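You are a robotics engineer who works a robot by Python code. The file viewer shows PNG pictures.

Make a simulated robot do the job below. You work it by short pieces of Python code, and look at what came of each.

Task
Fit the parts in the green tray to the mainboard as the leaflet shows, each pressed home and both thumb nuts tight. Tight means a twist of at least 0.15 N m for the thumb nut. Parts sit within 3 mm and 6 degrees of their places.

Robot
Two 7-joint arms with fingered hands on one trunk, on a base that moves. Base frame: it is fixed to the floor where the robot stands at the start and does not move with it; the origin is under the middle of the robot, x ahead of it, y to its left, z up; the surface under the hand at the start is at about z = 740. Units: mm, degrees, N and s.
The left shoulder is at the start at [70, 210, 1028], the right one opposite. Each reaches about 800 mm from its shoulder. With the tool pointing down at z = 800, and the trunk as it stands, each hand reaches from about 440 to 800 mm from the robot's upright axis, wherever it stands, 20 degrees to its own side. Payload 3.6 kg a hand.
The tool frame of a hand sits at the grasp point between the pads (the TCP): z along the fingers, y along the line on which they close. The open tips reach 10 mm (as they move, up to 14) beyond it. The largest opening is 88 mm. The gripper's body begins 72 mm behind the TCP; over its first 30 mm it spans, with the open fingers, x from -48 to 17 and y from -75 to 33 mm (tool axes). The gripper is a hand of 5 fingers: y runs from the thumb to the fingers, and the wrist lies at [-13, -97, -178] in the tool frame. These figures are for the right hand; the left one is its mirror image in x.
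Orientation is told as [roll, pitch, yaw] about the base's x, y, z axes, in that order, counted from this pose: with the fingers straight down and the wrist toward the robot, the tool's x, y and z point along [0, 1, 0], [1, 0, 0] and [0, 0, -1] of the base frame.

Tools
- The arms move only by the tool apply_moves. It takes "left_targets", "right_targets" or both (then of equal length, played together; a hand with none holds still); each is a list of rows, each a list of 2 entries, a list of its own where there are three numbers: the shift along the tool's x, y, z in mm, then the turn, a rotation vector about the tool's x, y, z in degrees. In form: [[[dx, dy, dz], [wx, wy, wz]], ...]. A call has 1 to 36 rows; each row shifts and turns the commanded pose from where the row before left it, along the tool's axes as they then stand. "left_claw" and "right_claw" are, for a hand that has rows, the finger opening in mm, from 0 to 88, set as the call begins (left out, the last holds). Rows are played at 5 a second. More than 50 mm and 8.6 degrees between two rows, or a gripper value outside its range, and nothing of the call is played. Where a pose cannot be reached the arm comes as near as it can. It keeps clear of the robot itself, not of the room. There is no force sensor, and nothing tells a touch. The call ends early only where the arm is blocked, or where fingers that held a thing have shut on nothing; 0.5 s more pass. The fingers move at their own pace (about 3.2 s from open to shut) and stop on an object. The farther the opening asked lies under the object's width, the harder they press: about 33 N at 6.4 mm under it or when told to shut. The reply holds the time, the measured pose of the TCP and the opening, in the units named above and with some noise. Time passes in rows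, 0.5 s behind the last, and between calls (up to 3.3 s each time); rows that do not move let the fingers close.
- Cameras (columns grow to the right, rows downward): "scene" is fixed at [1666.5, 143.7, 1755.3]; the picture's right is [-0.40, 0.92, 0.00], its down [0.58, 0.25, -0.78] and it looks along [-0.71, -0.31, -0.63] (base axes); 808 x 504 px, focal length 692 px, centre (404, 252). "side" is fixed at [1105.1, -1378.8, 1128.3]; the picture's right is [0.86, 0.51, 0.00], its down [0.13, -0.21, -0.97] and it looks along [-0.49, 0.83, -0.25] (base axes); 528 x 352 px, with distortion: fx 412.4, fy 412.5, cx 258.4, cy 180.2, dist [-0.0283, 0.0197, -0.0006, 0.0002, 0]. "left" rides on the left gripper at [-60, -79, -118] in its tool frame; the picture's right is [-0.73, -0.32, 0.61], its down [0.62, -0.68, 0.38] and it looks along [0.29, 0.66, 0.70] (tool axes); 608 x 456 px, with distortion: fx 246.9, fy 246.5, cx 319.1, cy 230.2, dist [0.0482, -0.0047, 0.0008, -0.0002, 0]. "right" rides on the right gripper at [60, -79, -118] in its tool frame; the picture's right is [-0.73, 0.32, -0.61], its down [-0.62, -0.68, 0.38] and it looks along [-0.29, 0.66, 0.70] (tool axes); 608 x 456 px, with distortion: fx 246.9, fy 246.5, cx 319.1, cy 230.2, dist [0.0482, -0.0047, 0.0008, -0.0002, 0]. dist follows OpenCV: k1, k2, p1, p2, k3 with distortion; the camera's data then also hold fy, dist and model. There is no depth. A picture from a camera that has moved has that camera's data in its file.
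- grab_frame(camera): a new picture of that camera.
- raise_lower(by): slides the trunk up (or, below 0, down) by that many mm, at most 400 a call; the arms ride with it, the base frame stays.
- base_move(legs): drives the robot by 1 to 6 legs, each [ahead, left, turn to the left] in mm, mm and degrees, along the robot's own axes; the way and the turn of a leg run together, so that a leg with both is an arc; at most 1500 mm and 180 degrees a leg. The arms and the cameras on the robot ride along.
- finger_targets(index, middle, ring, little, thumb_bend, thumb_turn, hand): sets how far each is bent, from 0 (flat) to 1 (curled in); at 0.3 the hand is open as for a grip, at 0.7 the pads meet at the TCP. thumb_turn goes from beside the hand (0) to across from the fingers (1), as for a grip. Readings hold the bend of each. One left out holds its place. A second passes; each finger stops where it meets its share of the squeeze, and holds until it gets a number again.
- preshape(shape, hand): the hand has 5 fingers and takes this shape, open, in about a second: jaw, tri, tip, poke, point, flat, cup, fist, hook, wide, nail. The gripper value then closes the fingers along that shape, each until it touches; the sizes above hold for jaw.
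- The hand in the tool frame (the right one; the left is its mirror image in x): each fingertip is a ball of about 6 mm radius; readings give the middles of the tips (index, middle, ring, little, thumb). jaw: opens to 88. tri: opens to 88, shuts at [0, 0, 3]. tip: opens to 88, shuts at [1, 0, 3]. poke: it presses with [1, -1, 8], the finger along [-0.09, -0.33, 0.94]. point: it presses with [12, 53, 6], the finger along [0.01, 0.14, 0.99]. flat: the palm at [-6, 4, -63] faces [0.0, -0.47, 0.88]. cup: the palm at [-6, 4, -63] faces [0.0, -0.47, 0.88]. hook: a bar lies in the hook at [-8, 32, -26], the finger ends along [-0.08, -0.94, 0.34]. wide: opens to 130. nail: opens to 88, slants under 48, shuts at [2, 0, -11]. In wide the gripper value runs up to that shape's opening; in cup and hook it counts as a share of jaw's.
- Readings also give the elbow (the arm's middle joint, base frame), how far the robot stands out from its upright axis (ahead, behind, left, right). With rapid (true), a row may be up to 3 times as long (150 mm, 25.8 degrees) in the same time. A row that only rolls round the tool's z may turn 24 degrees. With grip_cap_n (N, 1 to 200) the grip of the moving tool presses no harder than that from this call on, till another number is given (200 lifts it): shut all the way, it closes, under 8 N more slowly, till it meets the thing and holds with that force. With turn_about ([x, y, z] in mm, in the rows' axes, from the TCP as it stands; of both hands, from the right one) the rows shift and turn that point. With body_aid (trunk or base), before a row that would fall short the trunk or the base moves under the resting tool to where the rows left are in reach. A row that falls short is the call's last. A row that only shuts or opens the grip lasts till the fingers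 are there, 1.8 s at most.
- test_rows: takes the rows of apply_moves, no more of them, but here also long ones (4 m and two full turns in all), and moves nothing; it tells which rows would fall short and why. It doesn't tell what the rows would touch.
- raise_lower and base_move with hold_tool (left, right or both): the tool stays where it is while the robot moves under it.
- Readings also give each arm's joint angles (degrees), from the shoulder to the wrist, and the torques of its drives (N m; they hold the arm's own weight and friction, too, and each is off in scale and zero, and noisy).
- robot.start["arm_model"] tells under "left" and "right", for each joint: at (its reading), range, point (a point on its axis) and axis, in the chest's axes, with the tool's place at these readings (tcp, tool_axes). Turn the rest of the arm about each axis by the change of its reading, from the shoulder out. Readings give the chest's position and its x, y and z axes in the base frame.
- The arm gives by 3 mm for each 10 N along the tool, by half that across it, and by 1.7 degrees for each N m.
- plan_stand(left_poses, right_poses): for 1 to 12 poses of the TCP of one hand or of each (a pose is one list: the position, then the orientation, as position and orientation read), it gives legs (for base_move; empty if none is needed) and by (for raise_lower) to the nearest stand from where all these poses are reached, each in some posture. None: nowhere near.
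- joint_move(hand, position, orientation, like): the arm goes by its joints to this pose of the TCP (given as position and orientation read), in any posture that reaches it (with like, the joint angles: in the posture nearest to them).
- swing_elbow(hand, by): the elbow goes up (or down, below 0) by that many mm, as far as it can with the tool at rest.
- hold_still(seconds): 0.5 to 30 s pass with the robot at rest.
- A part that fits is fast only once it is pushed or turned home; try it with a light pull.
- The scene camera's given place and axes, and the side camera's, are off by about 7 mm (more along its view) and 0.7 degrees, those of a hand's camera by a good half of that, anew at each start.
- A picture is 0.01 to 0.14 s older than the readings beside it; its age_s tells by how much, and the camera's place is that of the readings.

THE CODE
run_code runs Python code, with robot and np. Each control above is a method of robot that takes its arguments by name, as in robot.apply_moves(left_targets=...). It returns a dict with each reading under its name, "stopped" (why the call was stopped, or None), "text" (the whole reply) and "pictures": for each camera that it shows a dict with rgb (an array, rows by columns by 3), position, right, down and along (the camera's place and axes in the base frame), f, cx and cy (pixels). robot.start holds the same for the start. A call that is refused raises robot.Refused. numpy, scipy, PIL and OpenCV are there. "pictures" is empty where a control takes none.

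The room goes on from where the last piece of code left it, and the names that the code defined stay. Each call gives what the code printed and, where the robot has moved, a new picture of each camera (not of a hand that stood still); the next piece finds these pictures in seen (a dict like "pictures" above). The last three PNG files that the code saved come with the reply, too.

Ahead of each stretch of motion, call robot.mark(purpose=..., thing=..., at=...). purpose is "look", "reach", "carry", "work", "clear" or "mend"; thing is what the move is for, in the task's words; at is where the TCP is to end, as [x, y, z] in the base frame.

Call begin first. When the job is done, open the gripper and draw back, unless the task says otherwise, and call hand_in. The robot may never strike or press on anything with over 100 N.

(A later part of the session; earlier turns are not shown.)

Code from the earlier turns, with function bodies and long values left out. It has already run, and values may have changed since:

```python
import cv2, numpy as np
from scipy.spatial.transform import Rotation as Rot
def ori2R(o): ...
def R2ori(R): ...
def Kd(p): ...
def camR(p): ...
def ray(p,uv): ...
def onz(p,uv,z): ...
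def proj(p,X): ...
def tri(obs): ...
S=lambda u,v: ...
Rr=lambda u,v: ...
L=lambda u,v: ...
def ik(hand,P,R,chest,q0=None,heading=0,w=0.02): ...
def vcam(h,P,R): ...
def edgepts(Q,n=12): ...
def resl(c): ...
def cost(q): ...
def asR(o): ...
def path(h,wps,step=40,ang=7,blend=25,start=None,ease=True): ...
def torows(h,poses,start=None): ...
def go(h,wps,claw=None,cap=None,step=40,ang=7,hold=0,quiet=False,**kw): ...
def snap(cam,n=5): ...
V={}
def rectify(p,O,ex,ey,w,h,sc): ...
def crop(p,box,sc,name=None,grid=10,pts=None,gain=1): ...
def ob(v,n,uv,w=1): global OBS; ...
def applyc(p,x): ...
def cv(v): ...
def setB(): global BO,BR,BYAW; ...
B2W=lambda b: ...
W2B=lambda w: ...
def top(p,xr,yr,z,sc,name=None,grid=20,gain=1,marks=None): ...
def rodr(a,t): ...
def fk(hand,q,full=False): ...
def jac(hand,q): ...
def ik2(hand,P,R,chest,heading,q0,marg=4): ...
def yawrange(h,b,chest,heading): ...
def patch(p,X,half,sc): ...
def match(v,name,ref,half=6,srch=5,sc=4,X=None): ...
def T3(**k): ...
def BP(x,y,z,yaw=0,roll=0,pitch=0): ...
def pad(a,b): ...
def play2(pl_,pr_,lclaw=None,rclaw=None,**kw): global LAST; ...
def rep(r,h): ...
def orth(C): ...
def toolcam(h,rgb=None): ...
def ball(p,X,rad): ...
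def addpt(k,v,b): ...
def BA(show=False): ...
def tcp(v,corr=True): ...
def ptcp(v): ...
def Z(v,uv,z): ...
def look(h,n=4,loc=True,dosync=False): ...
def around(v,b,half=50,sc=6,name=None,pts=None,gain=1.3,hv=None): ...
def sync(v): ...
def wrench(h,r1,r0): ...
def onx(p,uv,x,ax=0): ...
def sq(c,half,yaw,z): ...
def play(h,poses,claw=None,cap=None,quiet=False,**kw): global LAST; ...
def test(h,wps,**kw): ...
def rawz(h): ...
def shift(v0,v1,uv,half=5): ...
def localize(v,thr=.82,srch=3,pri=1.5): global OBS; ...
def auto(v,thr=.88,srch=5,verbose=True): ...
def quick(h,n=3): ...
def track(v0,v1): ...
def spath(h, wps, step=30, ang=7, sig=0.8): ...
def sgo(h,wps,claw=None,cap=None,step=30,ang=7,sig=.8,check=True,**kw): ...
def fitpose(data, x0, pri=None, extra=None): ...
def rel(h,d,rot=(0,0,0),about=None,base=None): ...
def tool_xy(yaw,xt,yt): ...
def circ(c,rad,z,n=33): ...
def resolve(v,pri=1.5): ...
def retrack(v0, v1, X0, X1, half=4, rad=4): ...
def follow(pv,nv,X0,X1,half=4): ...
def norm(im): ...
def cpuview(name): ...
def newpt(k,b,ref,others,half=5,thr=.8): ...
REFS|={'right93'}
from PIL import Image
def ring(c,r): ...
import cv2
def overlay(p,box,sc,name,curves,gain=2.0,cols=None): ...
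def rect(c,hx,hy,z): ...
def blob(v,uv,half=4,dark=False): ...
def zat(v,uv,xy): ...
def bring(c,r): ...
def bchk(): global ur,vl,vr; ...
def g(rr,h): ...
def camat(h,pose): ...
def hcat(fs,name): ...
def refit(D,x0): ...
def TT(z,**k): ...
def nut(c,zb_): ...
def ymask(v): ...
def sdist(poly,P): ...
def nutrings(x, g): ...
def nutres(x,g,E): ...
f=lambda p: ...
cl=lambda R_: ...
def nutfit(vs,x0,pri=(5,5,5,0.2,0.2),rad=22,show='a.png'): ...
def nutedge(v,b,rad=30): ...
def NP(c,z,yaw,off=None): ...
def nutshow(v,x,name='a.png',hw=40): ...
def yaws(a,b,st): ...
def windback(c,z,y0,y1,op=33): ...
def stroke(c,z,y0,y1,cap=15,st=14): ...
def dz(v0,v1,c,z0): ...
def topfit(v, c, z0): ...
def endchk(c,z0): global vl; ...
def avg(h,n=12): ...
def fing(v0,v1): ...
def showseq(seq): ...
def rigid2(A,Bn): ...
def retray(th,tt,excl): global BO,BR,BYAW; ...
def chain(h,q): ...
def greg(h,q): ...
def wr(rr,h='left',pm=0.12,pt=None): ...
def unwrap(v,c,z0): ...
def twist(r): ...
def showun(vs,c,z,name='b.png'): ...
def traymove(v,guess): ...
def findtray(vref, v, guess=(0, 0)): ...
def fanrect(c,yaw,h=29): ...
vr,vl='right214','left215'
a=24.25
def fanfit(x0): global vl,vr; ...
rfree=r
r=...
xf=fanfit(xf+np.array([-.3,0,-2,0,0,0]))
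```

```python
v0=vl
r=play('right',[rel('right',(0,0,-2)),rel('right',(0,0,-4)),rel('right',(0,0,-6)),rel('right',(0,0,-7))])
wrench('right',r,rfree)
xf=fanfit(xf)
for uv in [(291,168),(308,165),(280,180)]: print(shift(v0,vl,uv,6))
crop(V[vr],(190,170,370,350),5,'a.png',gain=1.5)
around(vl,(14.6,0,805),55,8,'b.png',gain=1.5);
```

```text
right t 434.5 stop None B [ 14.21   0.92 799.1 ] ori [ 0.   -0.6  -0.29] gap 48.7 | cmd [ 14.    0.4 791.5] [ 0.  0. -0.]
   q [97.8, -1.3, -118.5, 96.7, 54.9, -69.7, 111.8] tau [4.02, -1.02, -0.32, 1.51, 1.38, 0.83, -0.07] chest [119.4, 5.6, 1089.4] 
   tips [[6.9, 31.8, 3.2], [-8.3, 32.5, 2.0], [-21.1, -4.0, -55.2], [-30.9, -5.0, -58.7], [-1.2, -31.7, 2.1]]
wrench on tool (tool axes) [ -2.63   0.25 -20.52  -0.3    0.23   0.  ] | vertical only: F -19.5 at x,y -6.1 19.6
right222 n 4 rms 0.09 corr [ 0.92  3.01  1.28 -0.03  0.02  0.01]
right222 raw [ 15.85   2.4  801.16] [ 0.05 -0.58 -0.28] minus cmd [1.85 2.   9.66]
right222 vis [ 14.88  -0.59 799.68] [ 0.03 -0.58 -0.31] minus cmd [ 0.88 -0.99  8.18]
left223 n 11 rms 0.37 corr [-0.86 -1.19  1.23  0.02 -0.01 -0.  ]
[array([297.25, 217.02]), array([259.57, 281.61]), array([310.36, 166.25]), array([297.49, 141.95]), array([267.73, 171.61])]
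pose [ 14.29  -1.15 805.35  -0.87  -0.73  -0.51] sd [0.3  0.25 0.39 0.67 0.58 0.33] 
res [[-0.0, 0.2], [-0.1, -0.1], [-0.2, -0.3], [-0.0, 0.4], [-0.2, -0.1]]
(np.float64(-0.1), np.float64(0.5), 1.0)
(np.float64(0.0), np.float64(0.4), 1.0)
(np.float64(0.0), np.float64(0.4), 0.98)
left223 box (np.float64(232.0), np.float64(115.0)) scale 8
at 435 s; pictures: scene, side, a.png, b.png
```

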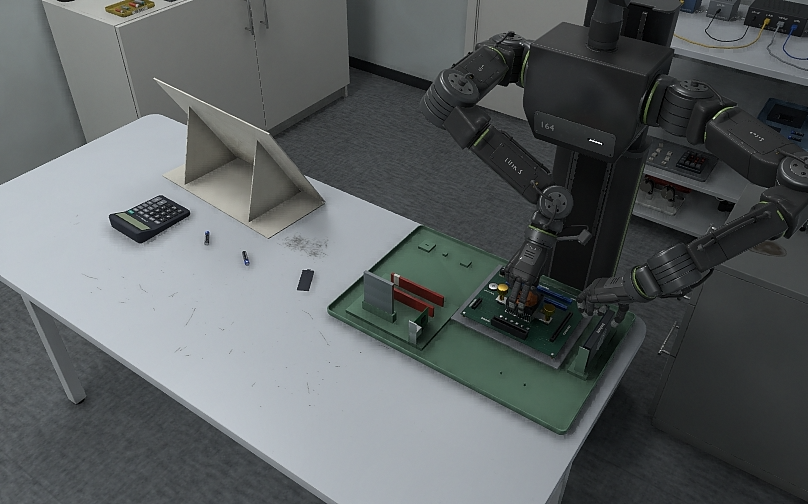

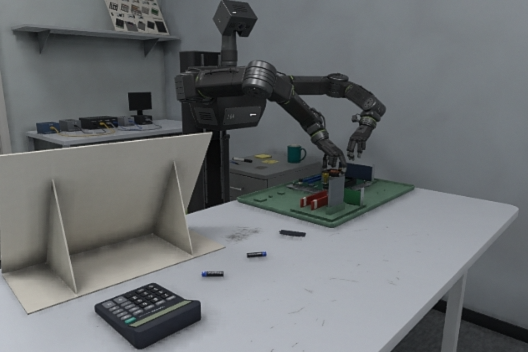

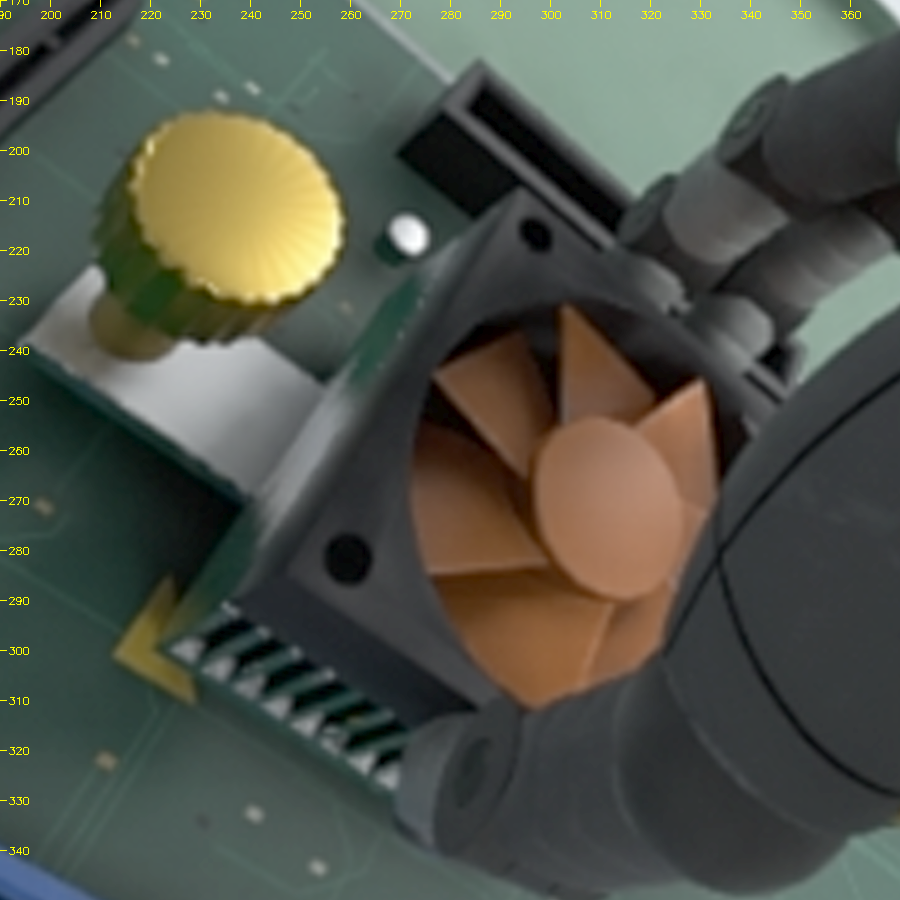

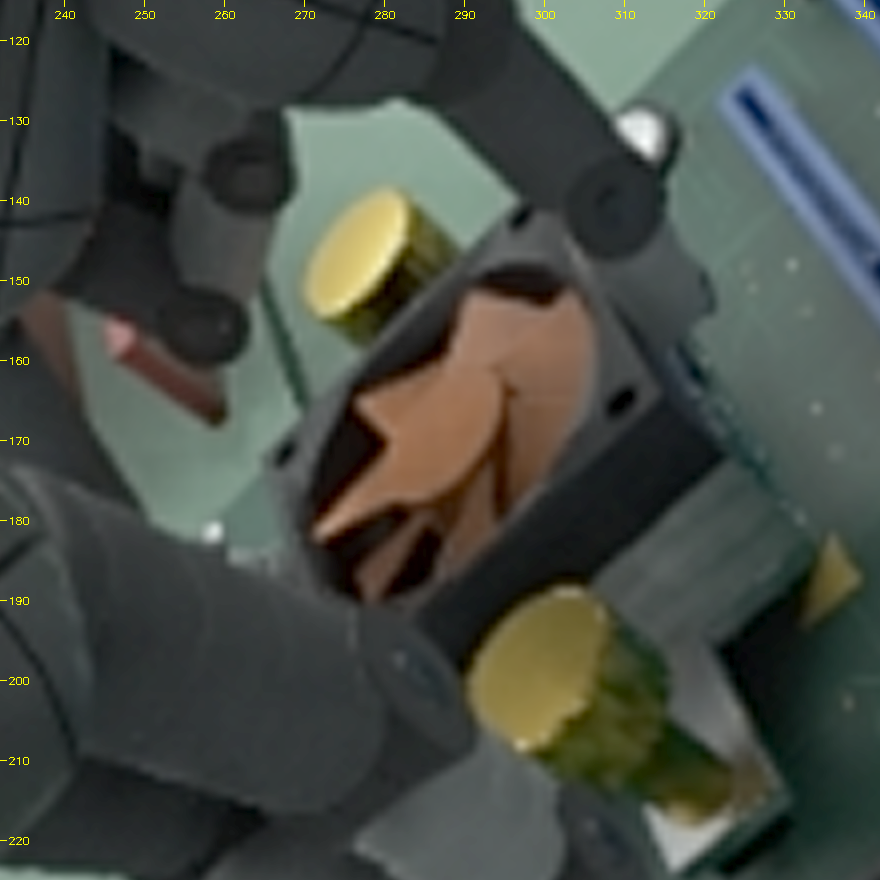

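```python
v0=vl
r=play('right',[rel('right',(0,0,3)),rel('right',(0,0,7)),rel('right',(0,0,10)),rel('right',(0,0,11.5))])
wrench('right',r,rfree)
xf=fanfit(xf)
for uv in [(291,168),(308,165),(280,180),(300,198),(326,128)]: print(shift(v0,vl,uv,6))
```

```text
right t 435.8 stop None B [ 13.78   1.04 803.7 ] ori [-0.2  -0.1  -0.29] gap 48.7 | cmd [ 14.    0.4 803. ] [ 0.  0. -0.]
   q [98.2, -0.9, -118.0, 97.7, 55.1, -70.3, 111.7] tau [12.54, 0.61, 4.93, 0.93, -0.07, 0.03, 0.09] chest [122.7, 5.6, 1089.1] 
   tips [[7.1, 33.2, 2.6], [-7.1, 33.3, 3.0], [-21.1, -4.0, -55.2], [-30.9, -5.0, -58.7], [-0.1, -32.0, 2.0]]
wrench on tool (tool axes) [ 3.82  4.29  1.72  0.06 -0.62  0.36] | vertical only: F -0.2 at x,y 293.4 2513.8
right224 n 4 rms 0.21 corr [ 1.27  2.78  2.07 -0.05  0.01  0.03]
right224 raw [ 14.65   2.51 803.78] [-0.1  -0.28 -0.18] minus cmd [0.65 2.11 0.78]
right224 vis [ 14.42  -0.82 802.02] [-0.1  -0.25 -0.23] minus cmd [ 0.42 -1.22 -0.98]
left225 n 10 rms 0.37 corr [-0.36 -0.77 -0.26  0.07  0.02 -0.04]
[array([295.35, 217.18]), array([257.4 , 281.09]), array([311.05, 164.3 ]), array([298.14, 140.73]), array([268.08, 170.43])]
pose [ 14.17  -0.78 805.69  -0.09  -0.62  -0.49] sd [0.25 0.23 0.33 0.61 0.55 0.31] 
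res [[0.0, 0.2], [-0.2, 0.0], [-0.5, -0.1], [-0.1, 0.3], [-0.1, -0.1]]
(np.float64(0.6), np.float64(-1.4), 0.99)
(np.float64(0.6), np.float64(-1.5), 0.99)
(np.float64(0.5), np.float64(-1.4), 0.99)
(np.float64(0.3), np.float64(-1.6), 0.97)
(np.float64(0.5), np.float64(-1.2), 0.99)
at 436 s; pictures: scene, side
```

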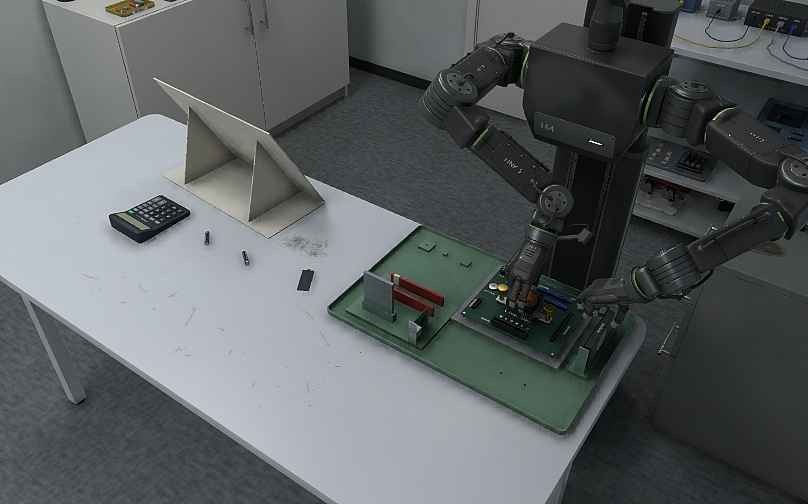

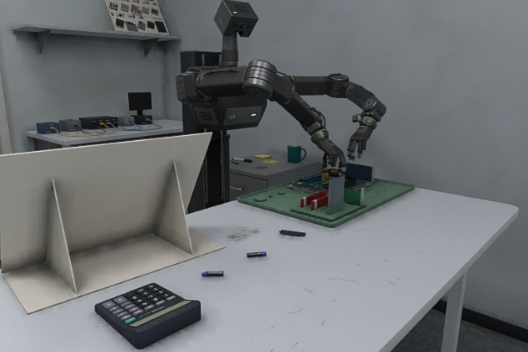

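```python
v0=vl;w0=vr;r0=r
r=play('right',[rel('right',(0,0,1)),rel('right',(0,0,2.2))])
wrench('right',r,r0);wrench('right',r,rfree)
xf=fanfit(xf)
for uv in [(291,168),(308,165),(280,180),(300,198),(326,128)]: print(shift(v0,vl,uv,6))
for uv in [(257,281),(295,217),(312,270),(240,228),(271,217),(216,300)]: print(shift(w0,vr,uv,8))
```

```text
right t 436.6 stop None B [ 14.74   2.26 803.7 ] ori [-0.2  -0.1  -0.29] gap 48.3 | cmd [ 14.    0.4 805.2] [ 0.  0. -0.]
   q [98.2, -0.9, -117.9, 97.6, 55.3, -70.4, 111.6] tau [15.31, 1.07, 6.39, 0.07, -0.69, -0.18, 0.18] chest [123.0, 5.5, 1089.1] 
   tips [[7.4, 31.7, 2.9], [-8.4, 32.8, 3.0], [-21.1, -4.0, -55.2], [-30.9, -5.0, -58.7], [-0.1, -32.0, 2.0]]
wrench on tool (tool axes) [ 0.31 -0.99  5.48  0.01 -0.09  0.01] | vertical only: F 5.5 at x,y 8.3 33.8
wrench on tool (tool axes) [ 4.16  3.29  7.17  0.08 -0.71  0.37] | vertical only: F 5.3 at x,y -2.8 -63.5
right226 n 10 rms 0.19 corr [ 0.93  2.09  1.32 -0.07  0.01  0.05]
right226 raw [ 15.23   1.67 803.65] [-0.17 -0.2  -0.12] minus cmd [ 1.23  1.27 -1.55]
right226 vis [ 14.83  -0.8  802.47] [-0.17 -0.17 -0.2 ] minus cmd [ 0.83 -1.2  -2.73]
left227 n 10 rms 0.35 corr [-0.38 -0.81 -0.3   0.06  0.02 -0.04]
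[array([294.88, 218.05]), array([256.66, 282.25]), array([311.13, 164.33]), array([298.15, 140.71]), array([268.03, 170.44])]
pose [ 14.19  -0.89 805.6   -0.16  -0.74  -0.44] sd [0.26 0.23 0.34 0.62 0.56 0.31] 
res [[0.0, 0.2], [-0.2, 0.0], [-0.5, -0.1], [-0.1, 0.4], [-0.1, -0.1]]
(np.float64(0.0), np.float64(-0.1), 1.0)
(np.float64(0.0), np.float64(0.0), 1.0)
(np.float64(0.0), np.float64(0.0), 1.0)
(np.float64(-0.1), np.float64(0.1), 0.99)
(np.float64(0.0), np.float64(0.0), 1.0)
(np.float64(-0.8), np.float64(1.1), 0.99)
(np.float64(-0.5), np.float64(0.8), 0.99)
(np.float64(-0.7), np.float64(0.5), 0.98)
(np.float64(-0.3), np.float64(1.0), 0.99)
(np.float64(-0.4), np.float64(0.7), 1.0)
(np.float64(-0.6), np.float64(0.9), 0.99)
at 437 s; pictures: scene, side
```

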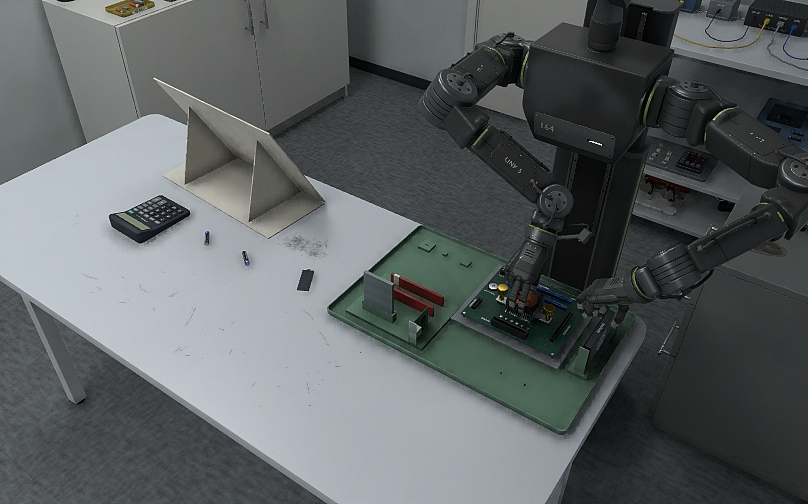

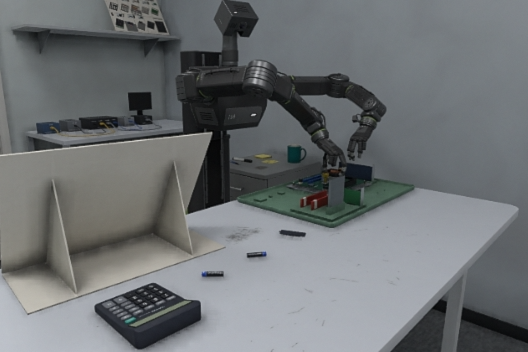

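```python
REFS.add('right216')
for i,v in enumerate(['right214','right218','left209']):
    top(v,(-85,-25),(-85,85),772,10,f't{i}.png',gain=1.2,grid=10)
Image.fromarray(np.vstack([np.array(Image.open(f't{i}.png')) for i in range(3)])).save('a.png')
crop(V['right211'],(225,70,395,210),8,'b.png',gain=1.4)
crop(V['right210'],(250,110,390,270),7,'c.png',gain=1.4);
```

```text
at 437 s; pictures: a.png, b.png, c.png
```

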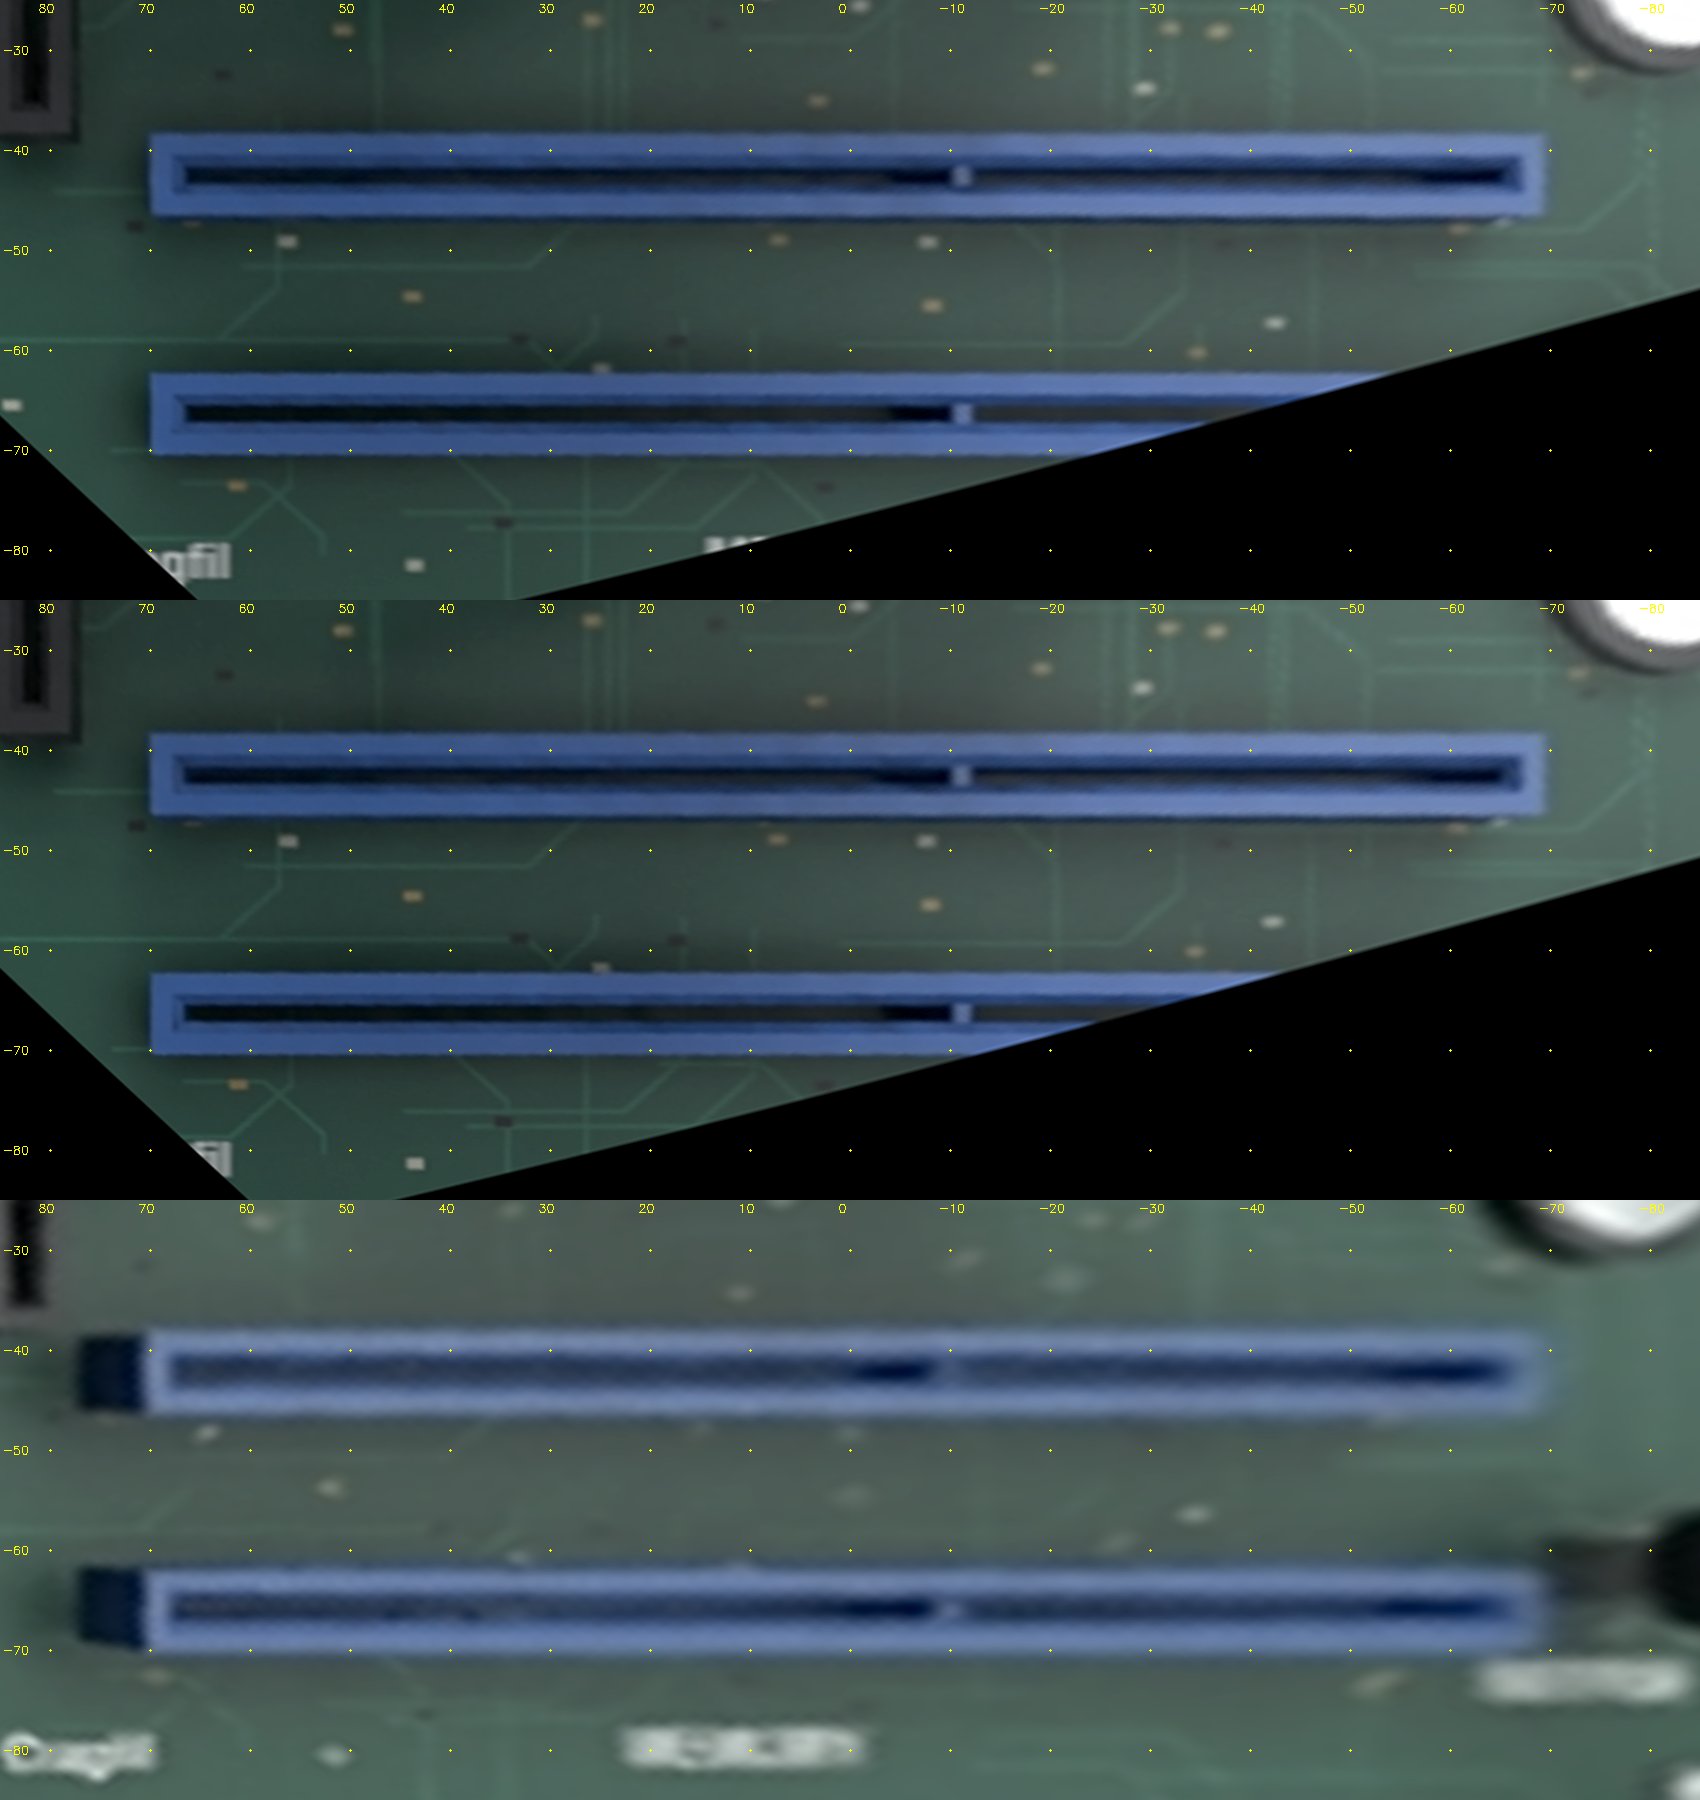

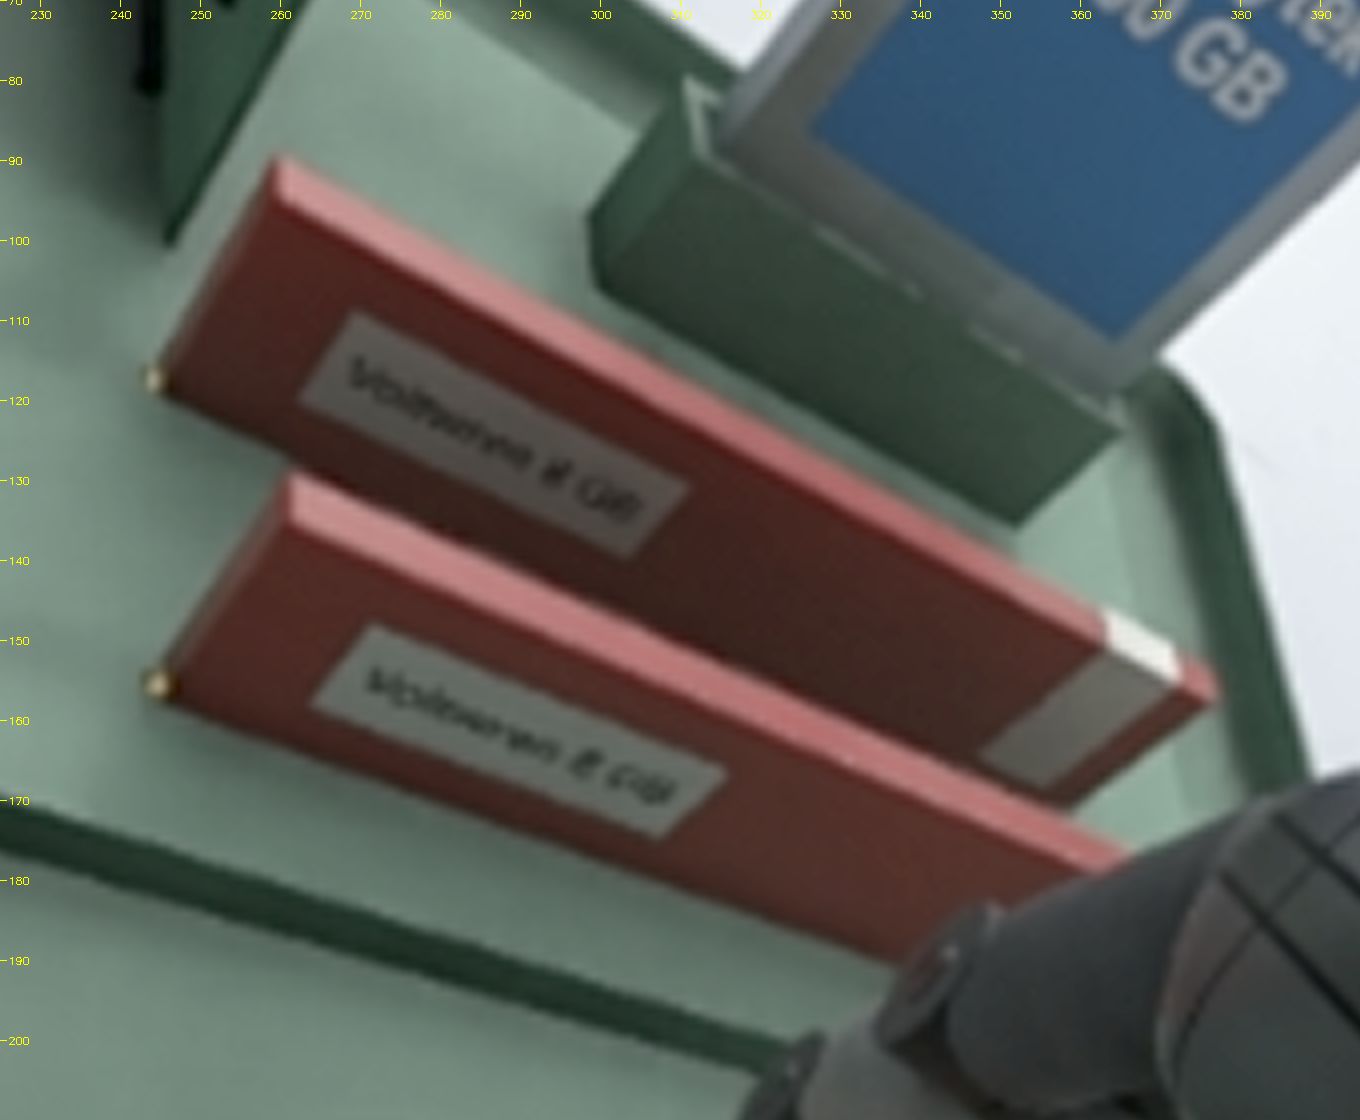

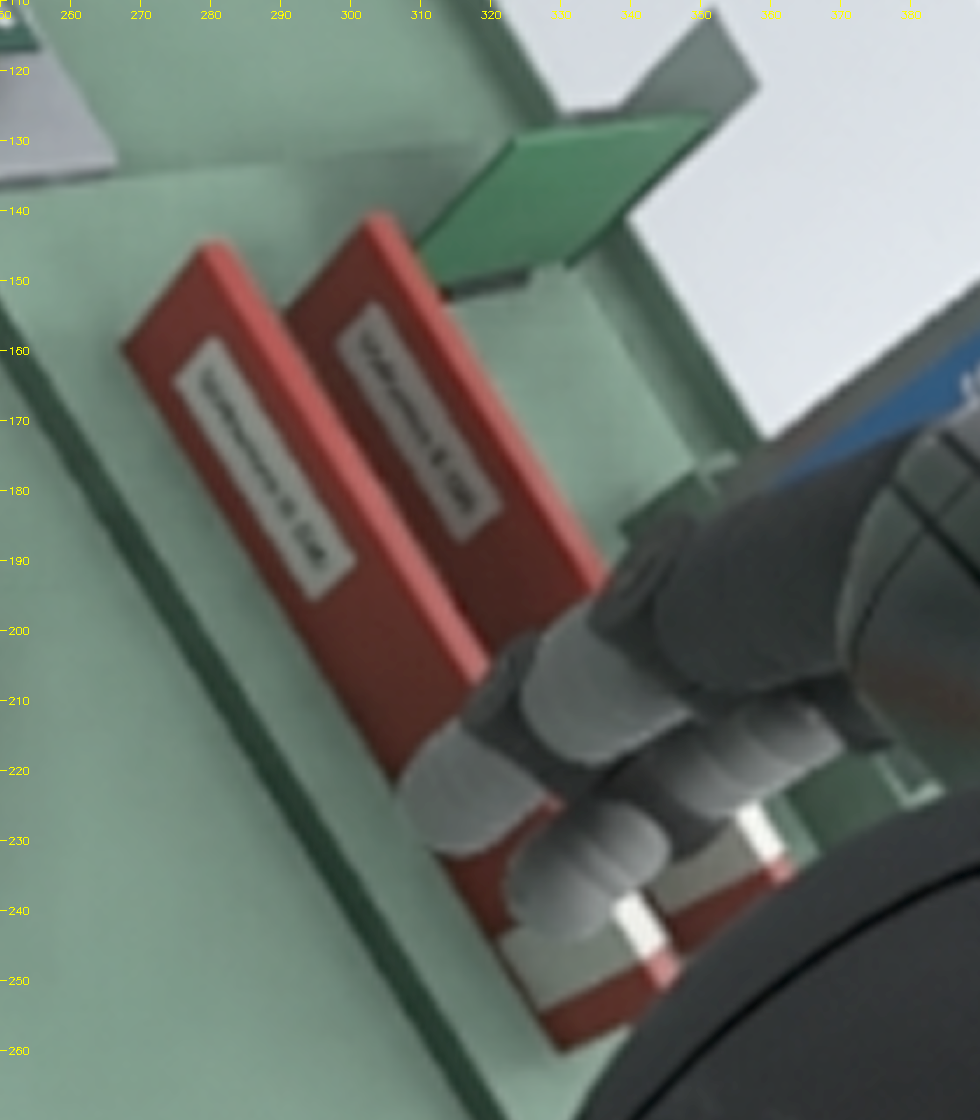

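```python
P1={'tln':((261.1,134.9),(278.4,144.9)),'tlf':((261.5,129),(282,144.3)),'bln':((245.4,157.9),(267.1,159.7)),'lTL':((271.75,148.1),(280.6,158.1)),'lBL':((263.75,158),(274.9,164.6)),'lTR':((316,166.5),(300.9,190.1)),'lBR':((307.75,175),(294.7,196))}
P2={'tln':((259.6,94.5),(302,140.6)),'tlf':((260,89.5),(305.3,140.1)),'lTL':((269.5,108.75),(303.4,153)),'lBL':((262.1,120),(297.9,159.3)),'lTR':((311.4,130.75),(321.9,182.1)),'lBR':((303.5,139.9),(316,187.7))}
for P_ in (P1,P2):
    for k,(u1,u0) in P_.items(): print(k,T3(right211=u1,right210=u0))
```

```text
tln (array([  81.75, -150.58,  778.27]), np.float64(0.3))
tlf (array([  86.59, -150.79,  778.73]), np.float64(0.4))
bln (array([  81.85, -150.79,  752.31]), np.float64(0.1))
lTL (array([  81.09, -161.89,  771.7 ]), np.float64(0.3))
lBL (array([  81.06, -161.75,  759.56]), np.float64(0.3))
lTR (array([  81.02, -201.68,  771.88]), np.float64(0.0))
lBR (array([  80.66, -202.05,  759.84]), np.float64(0.0))
tln (array([ 118.97, -150.35,  779.  ]), np.float64(0.1))
tlf (array([ 124.1 , -150.68,  779.39]), np.float64(0.1))
lTL (array([ 118.74, -161.64,  772.03]), np.float64(0.6))
lBL (array([ 119.22, -161.75,  759.44]), np.float64(0.3))
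lTR (array([ 118.7 , -201.64,  772.19]), np.float64(0.2))
lBR (array([ 119.15, -202.08,  759.73]), np.float64(0.0))
at 437 s; pictures: none, as the robot has not moved
```

```python
def face(p,ax,val,ur,zr,sc,name=None,grid=10,gain=1,marks=None):
    # plane board-x=val (ax 0; picture's right is -y) or board-y=val (ax 1; right is -x)
    if isinstance(p,str):p=cv(p)
    o=[val,ur[1],zr[1]] if ax==0 else [ur[1],val,zr[1]]
    c=rectify(p,B2W(np.array(o,float)),-BR[:,1-ax],-BR[:,2],ur[1]-ur[0],zr[1]-zr[0],sc)
    if gain!=1:c=(255*(c/255.)**(1/gain)).astype(np.uint8)
    c=np.ascontiguousarray(c)
    zs=range(int(np.ceil(zr[0]/grid))*grid,int(zr[1])+1,grid);us=range(int(np.ceil(ur[0]/grid))*grid,int(ur[1])+1,grid)
    for z in zs:
        cv2.putText(c,str(z),(2,int((zr[1]-z)*sc)+4),0,.4,(255,255,0),1)
        for u in us:cv2.drawMarker(c,(int(round((ur[1]-u)*sc)),int(round((zr[1]-z)*sc))),(255,255,0),0,3,1)
    for u in us:cv2.putText(c,str(u),(int((ur[1]-u)*sc)-12,12),0,.4,(255,255,0),1)
    if name:Image.fromarray(c).save(name)
    return c
def vcat(cs,name):
    w=max(c.shape[1] for c in cs);Image.fromarray(np.vstack([np.pad(c,((0,6),(0,w-c.shape[1]),(0,0))) for c in cs])).save(name)
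vcat([face('right210',0,81.3,(-295,-140),(742,788),9,gain=1.4),face('right211',0,119,(-295,-140),(742,788),9,gain=1.4),face('right212',0,119,(-295,-140),(742,788),9,gain=1.4)],'a.png')
vcat([top(v,(70,135),(-295,-140),778.7,8,gain=1.3,grid=10) for v in ['right210','right211','left209']],'b.png')
```

```text
at 437 s; pictures: a.png, b.png
```

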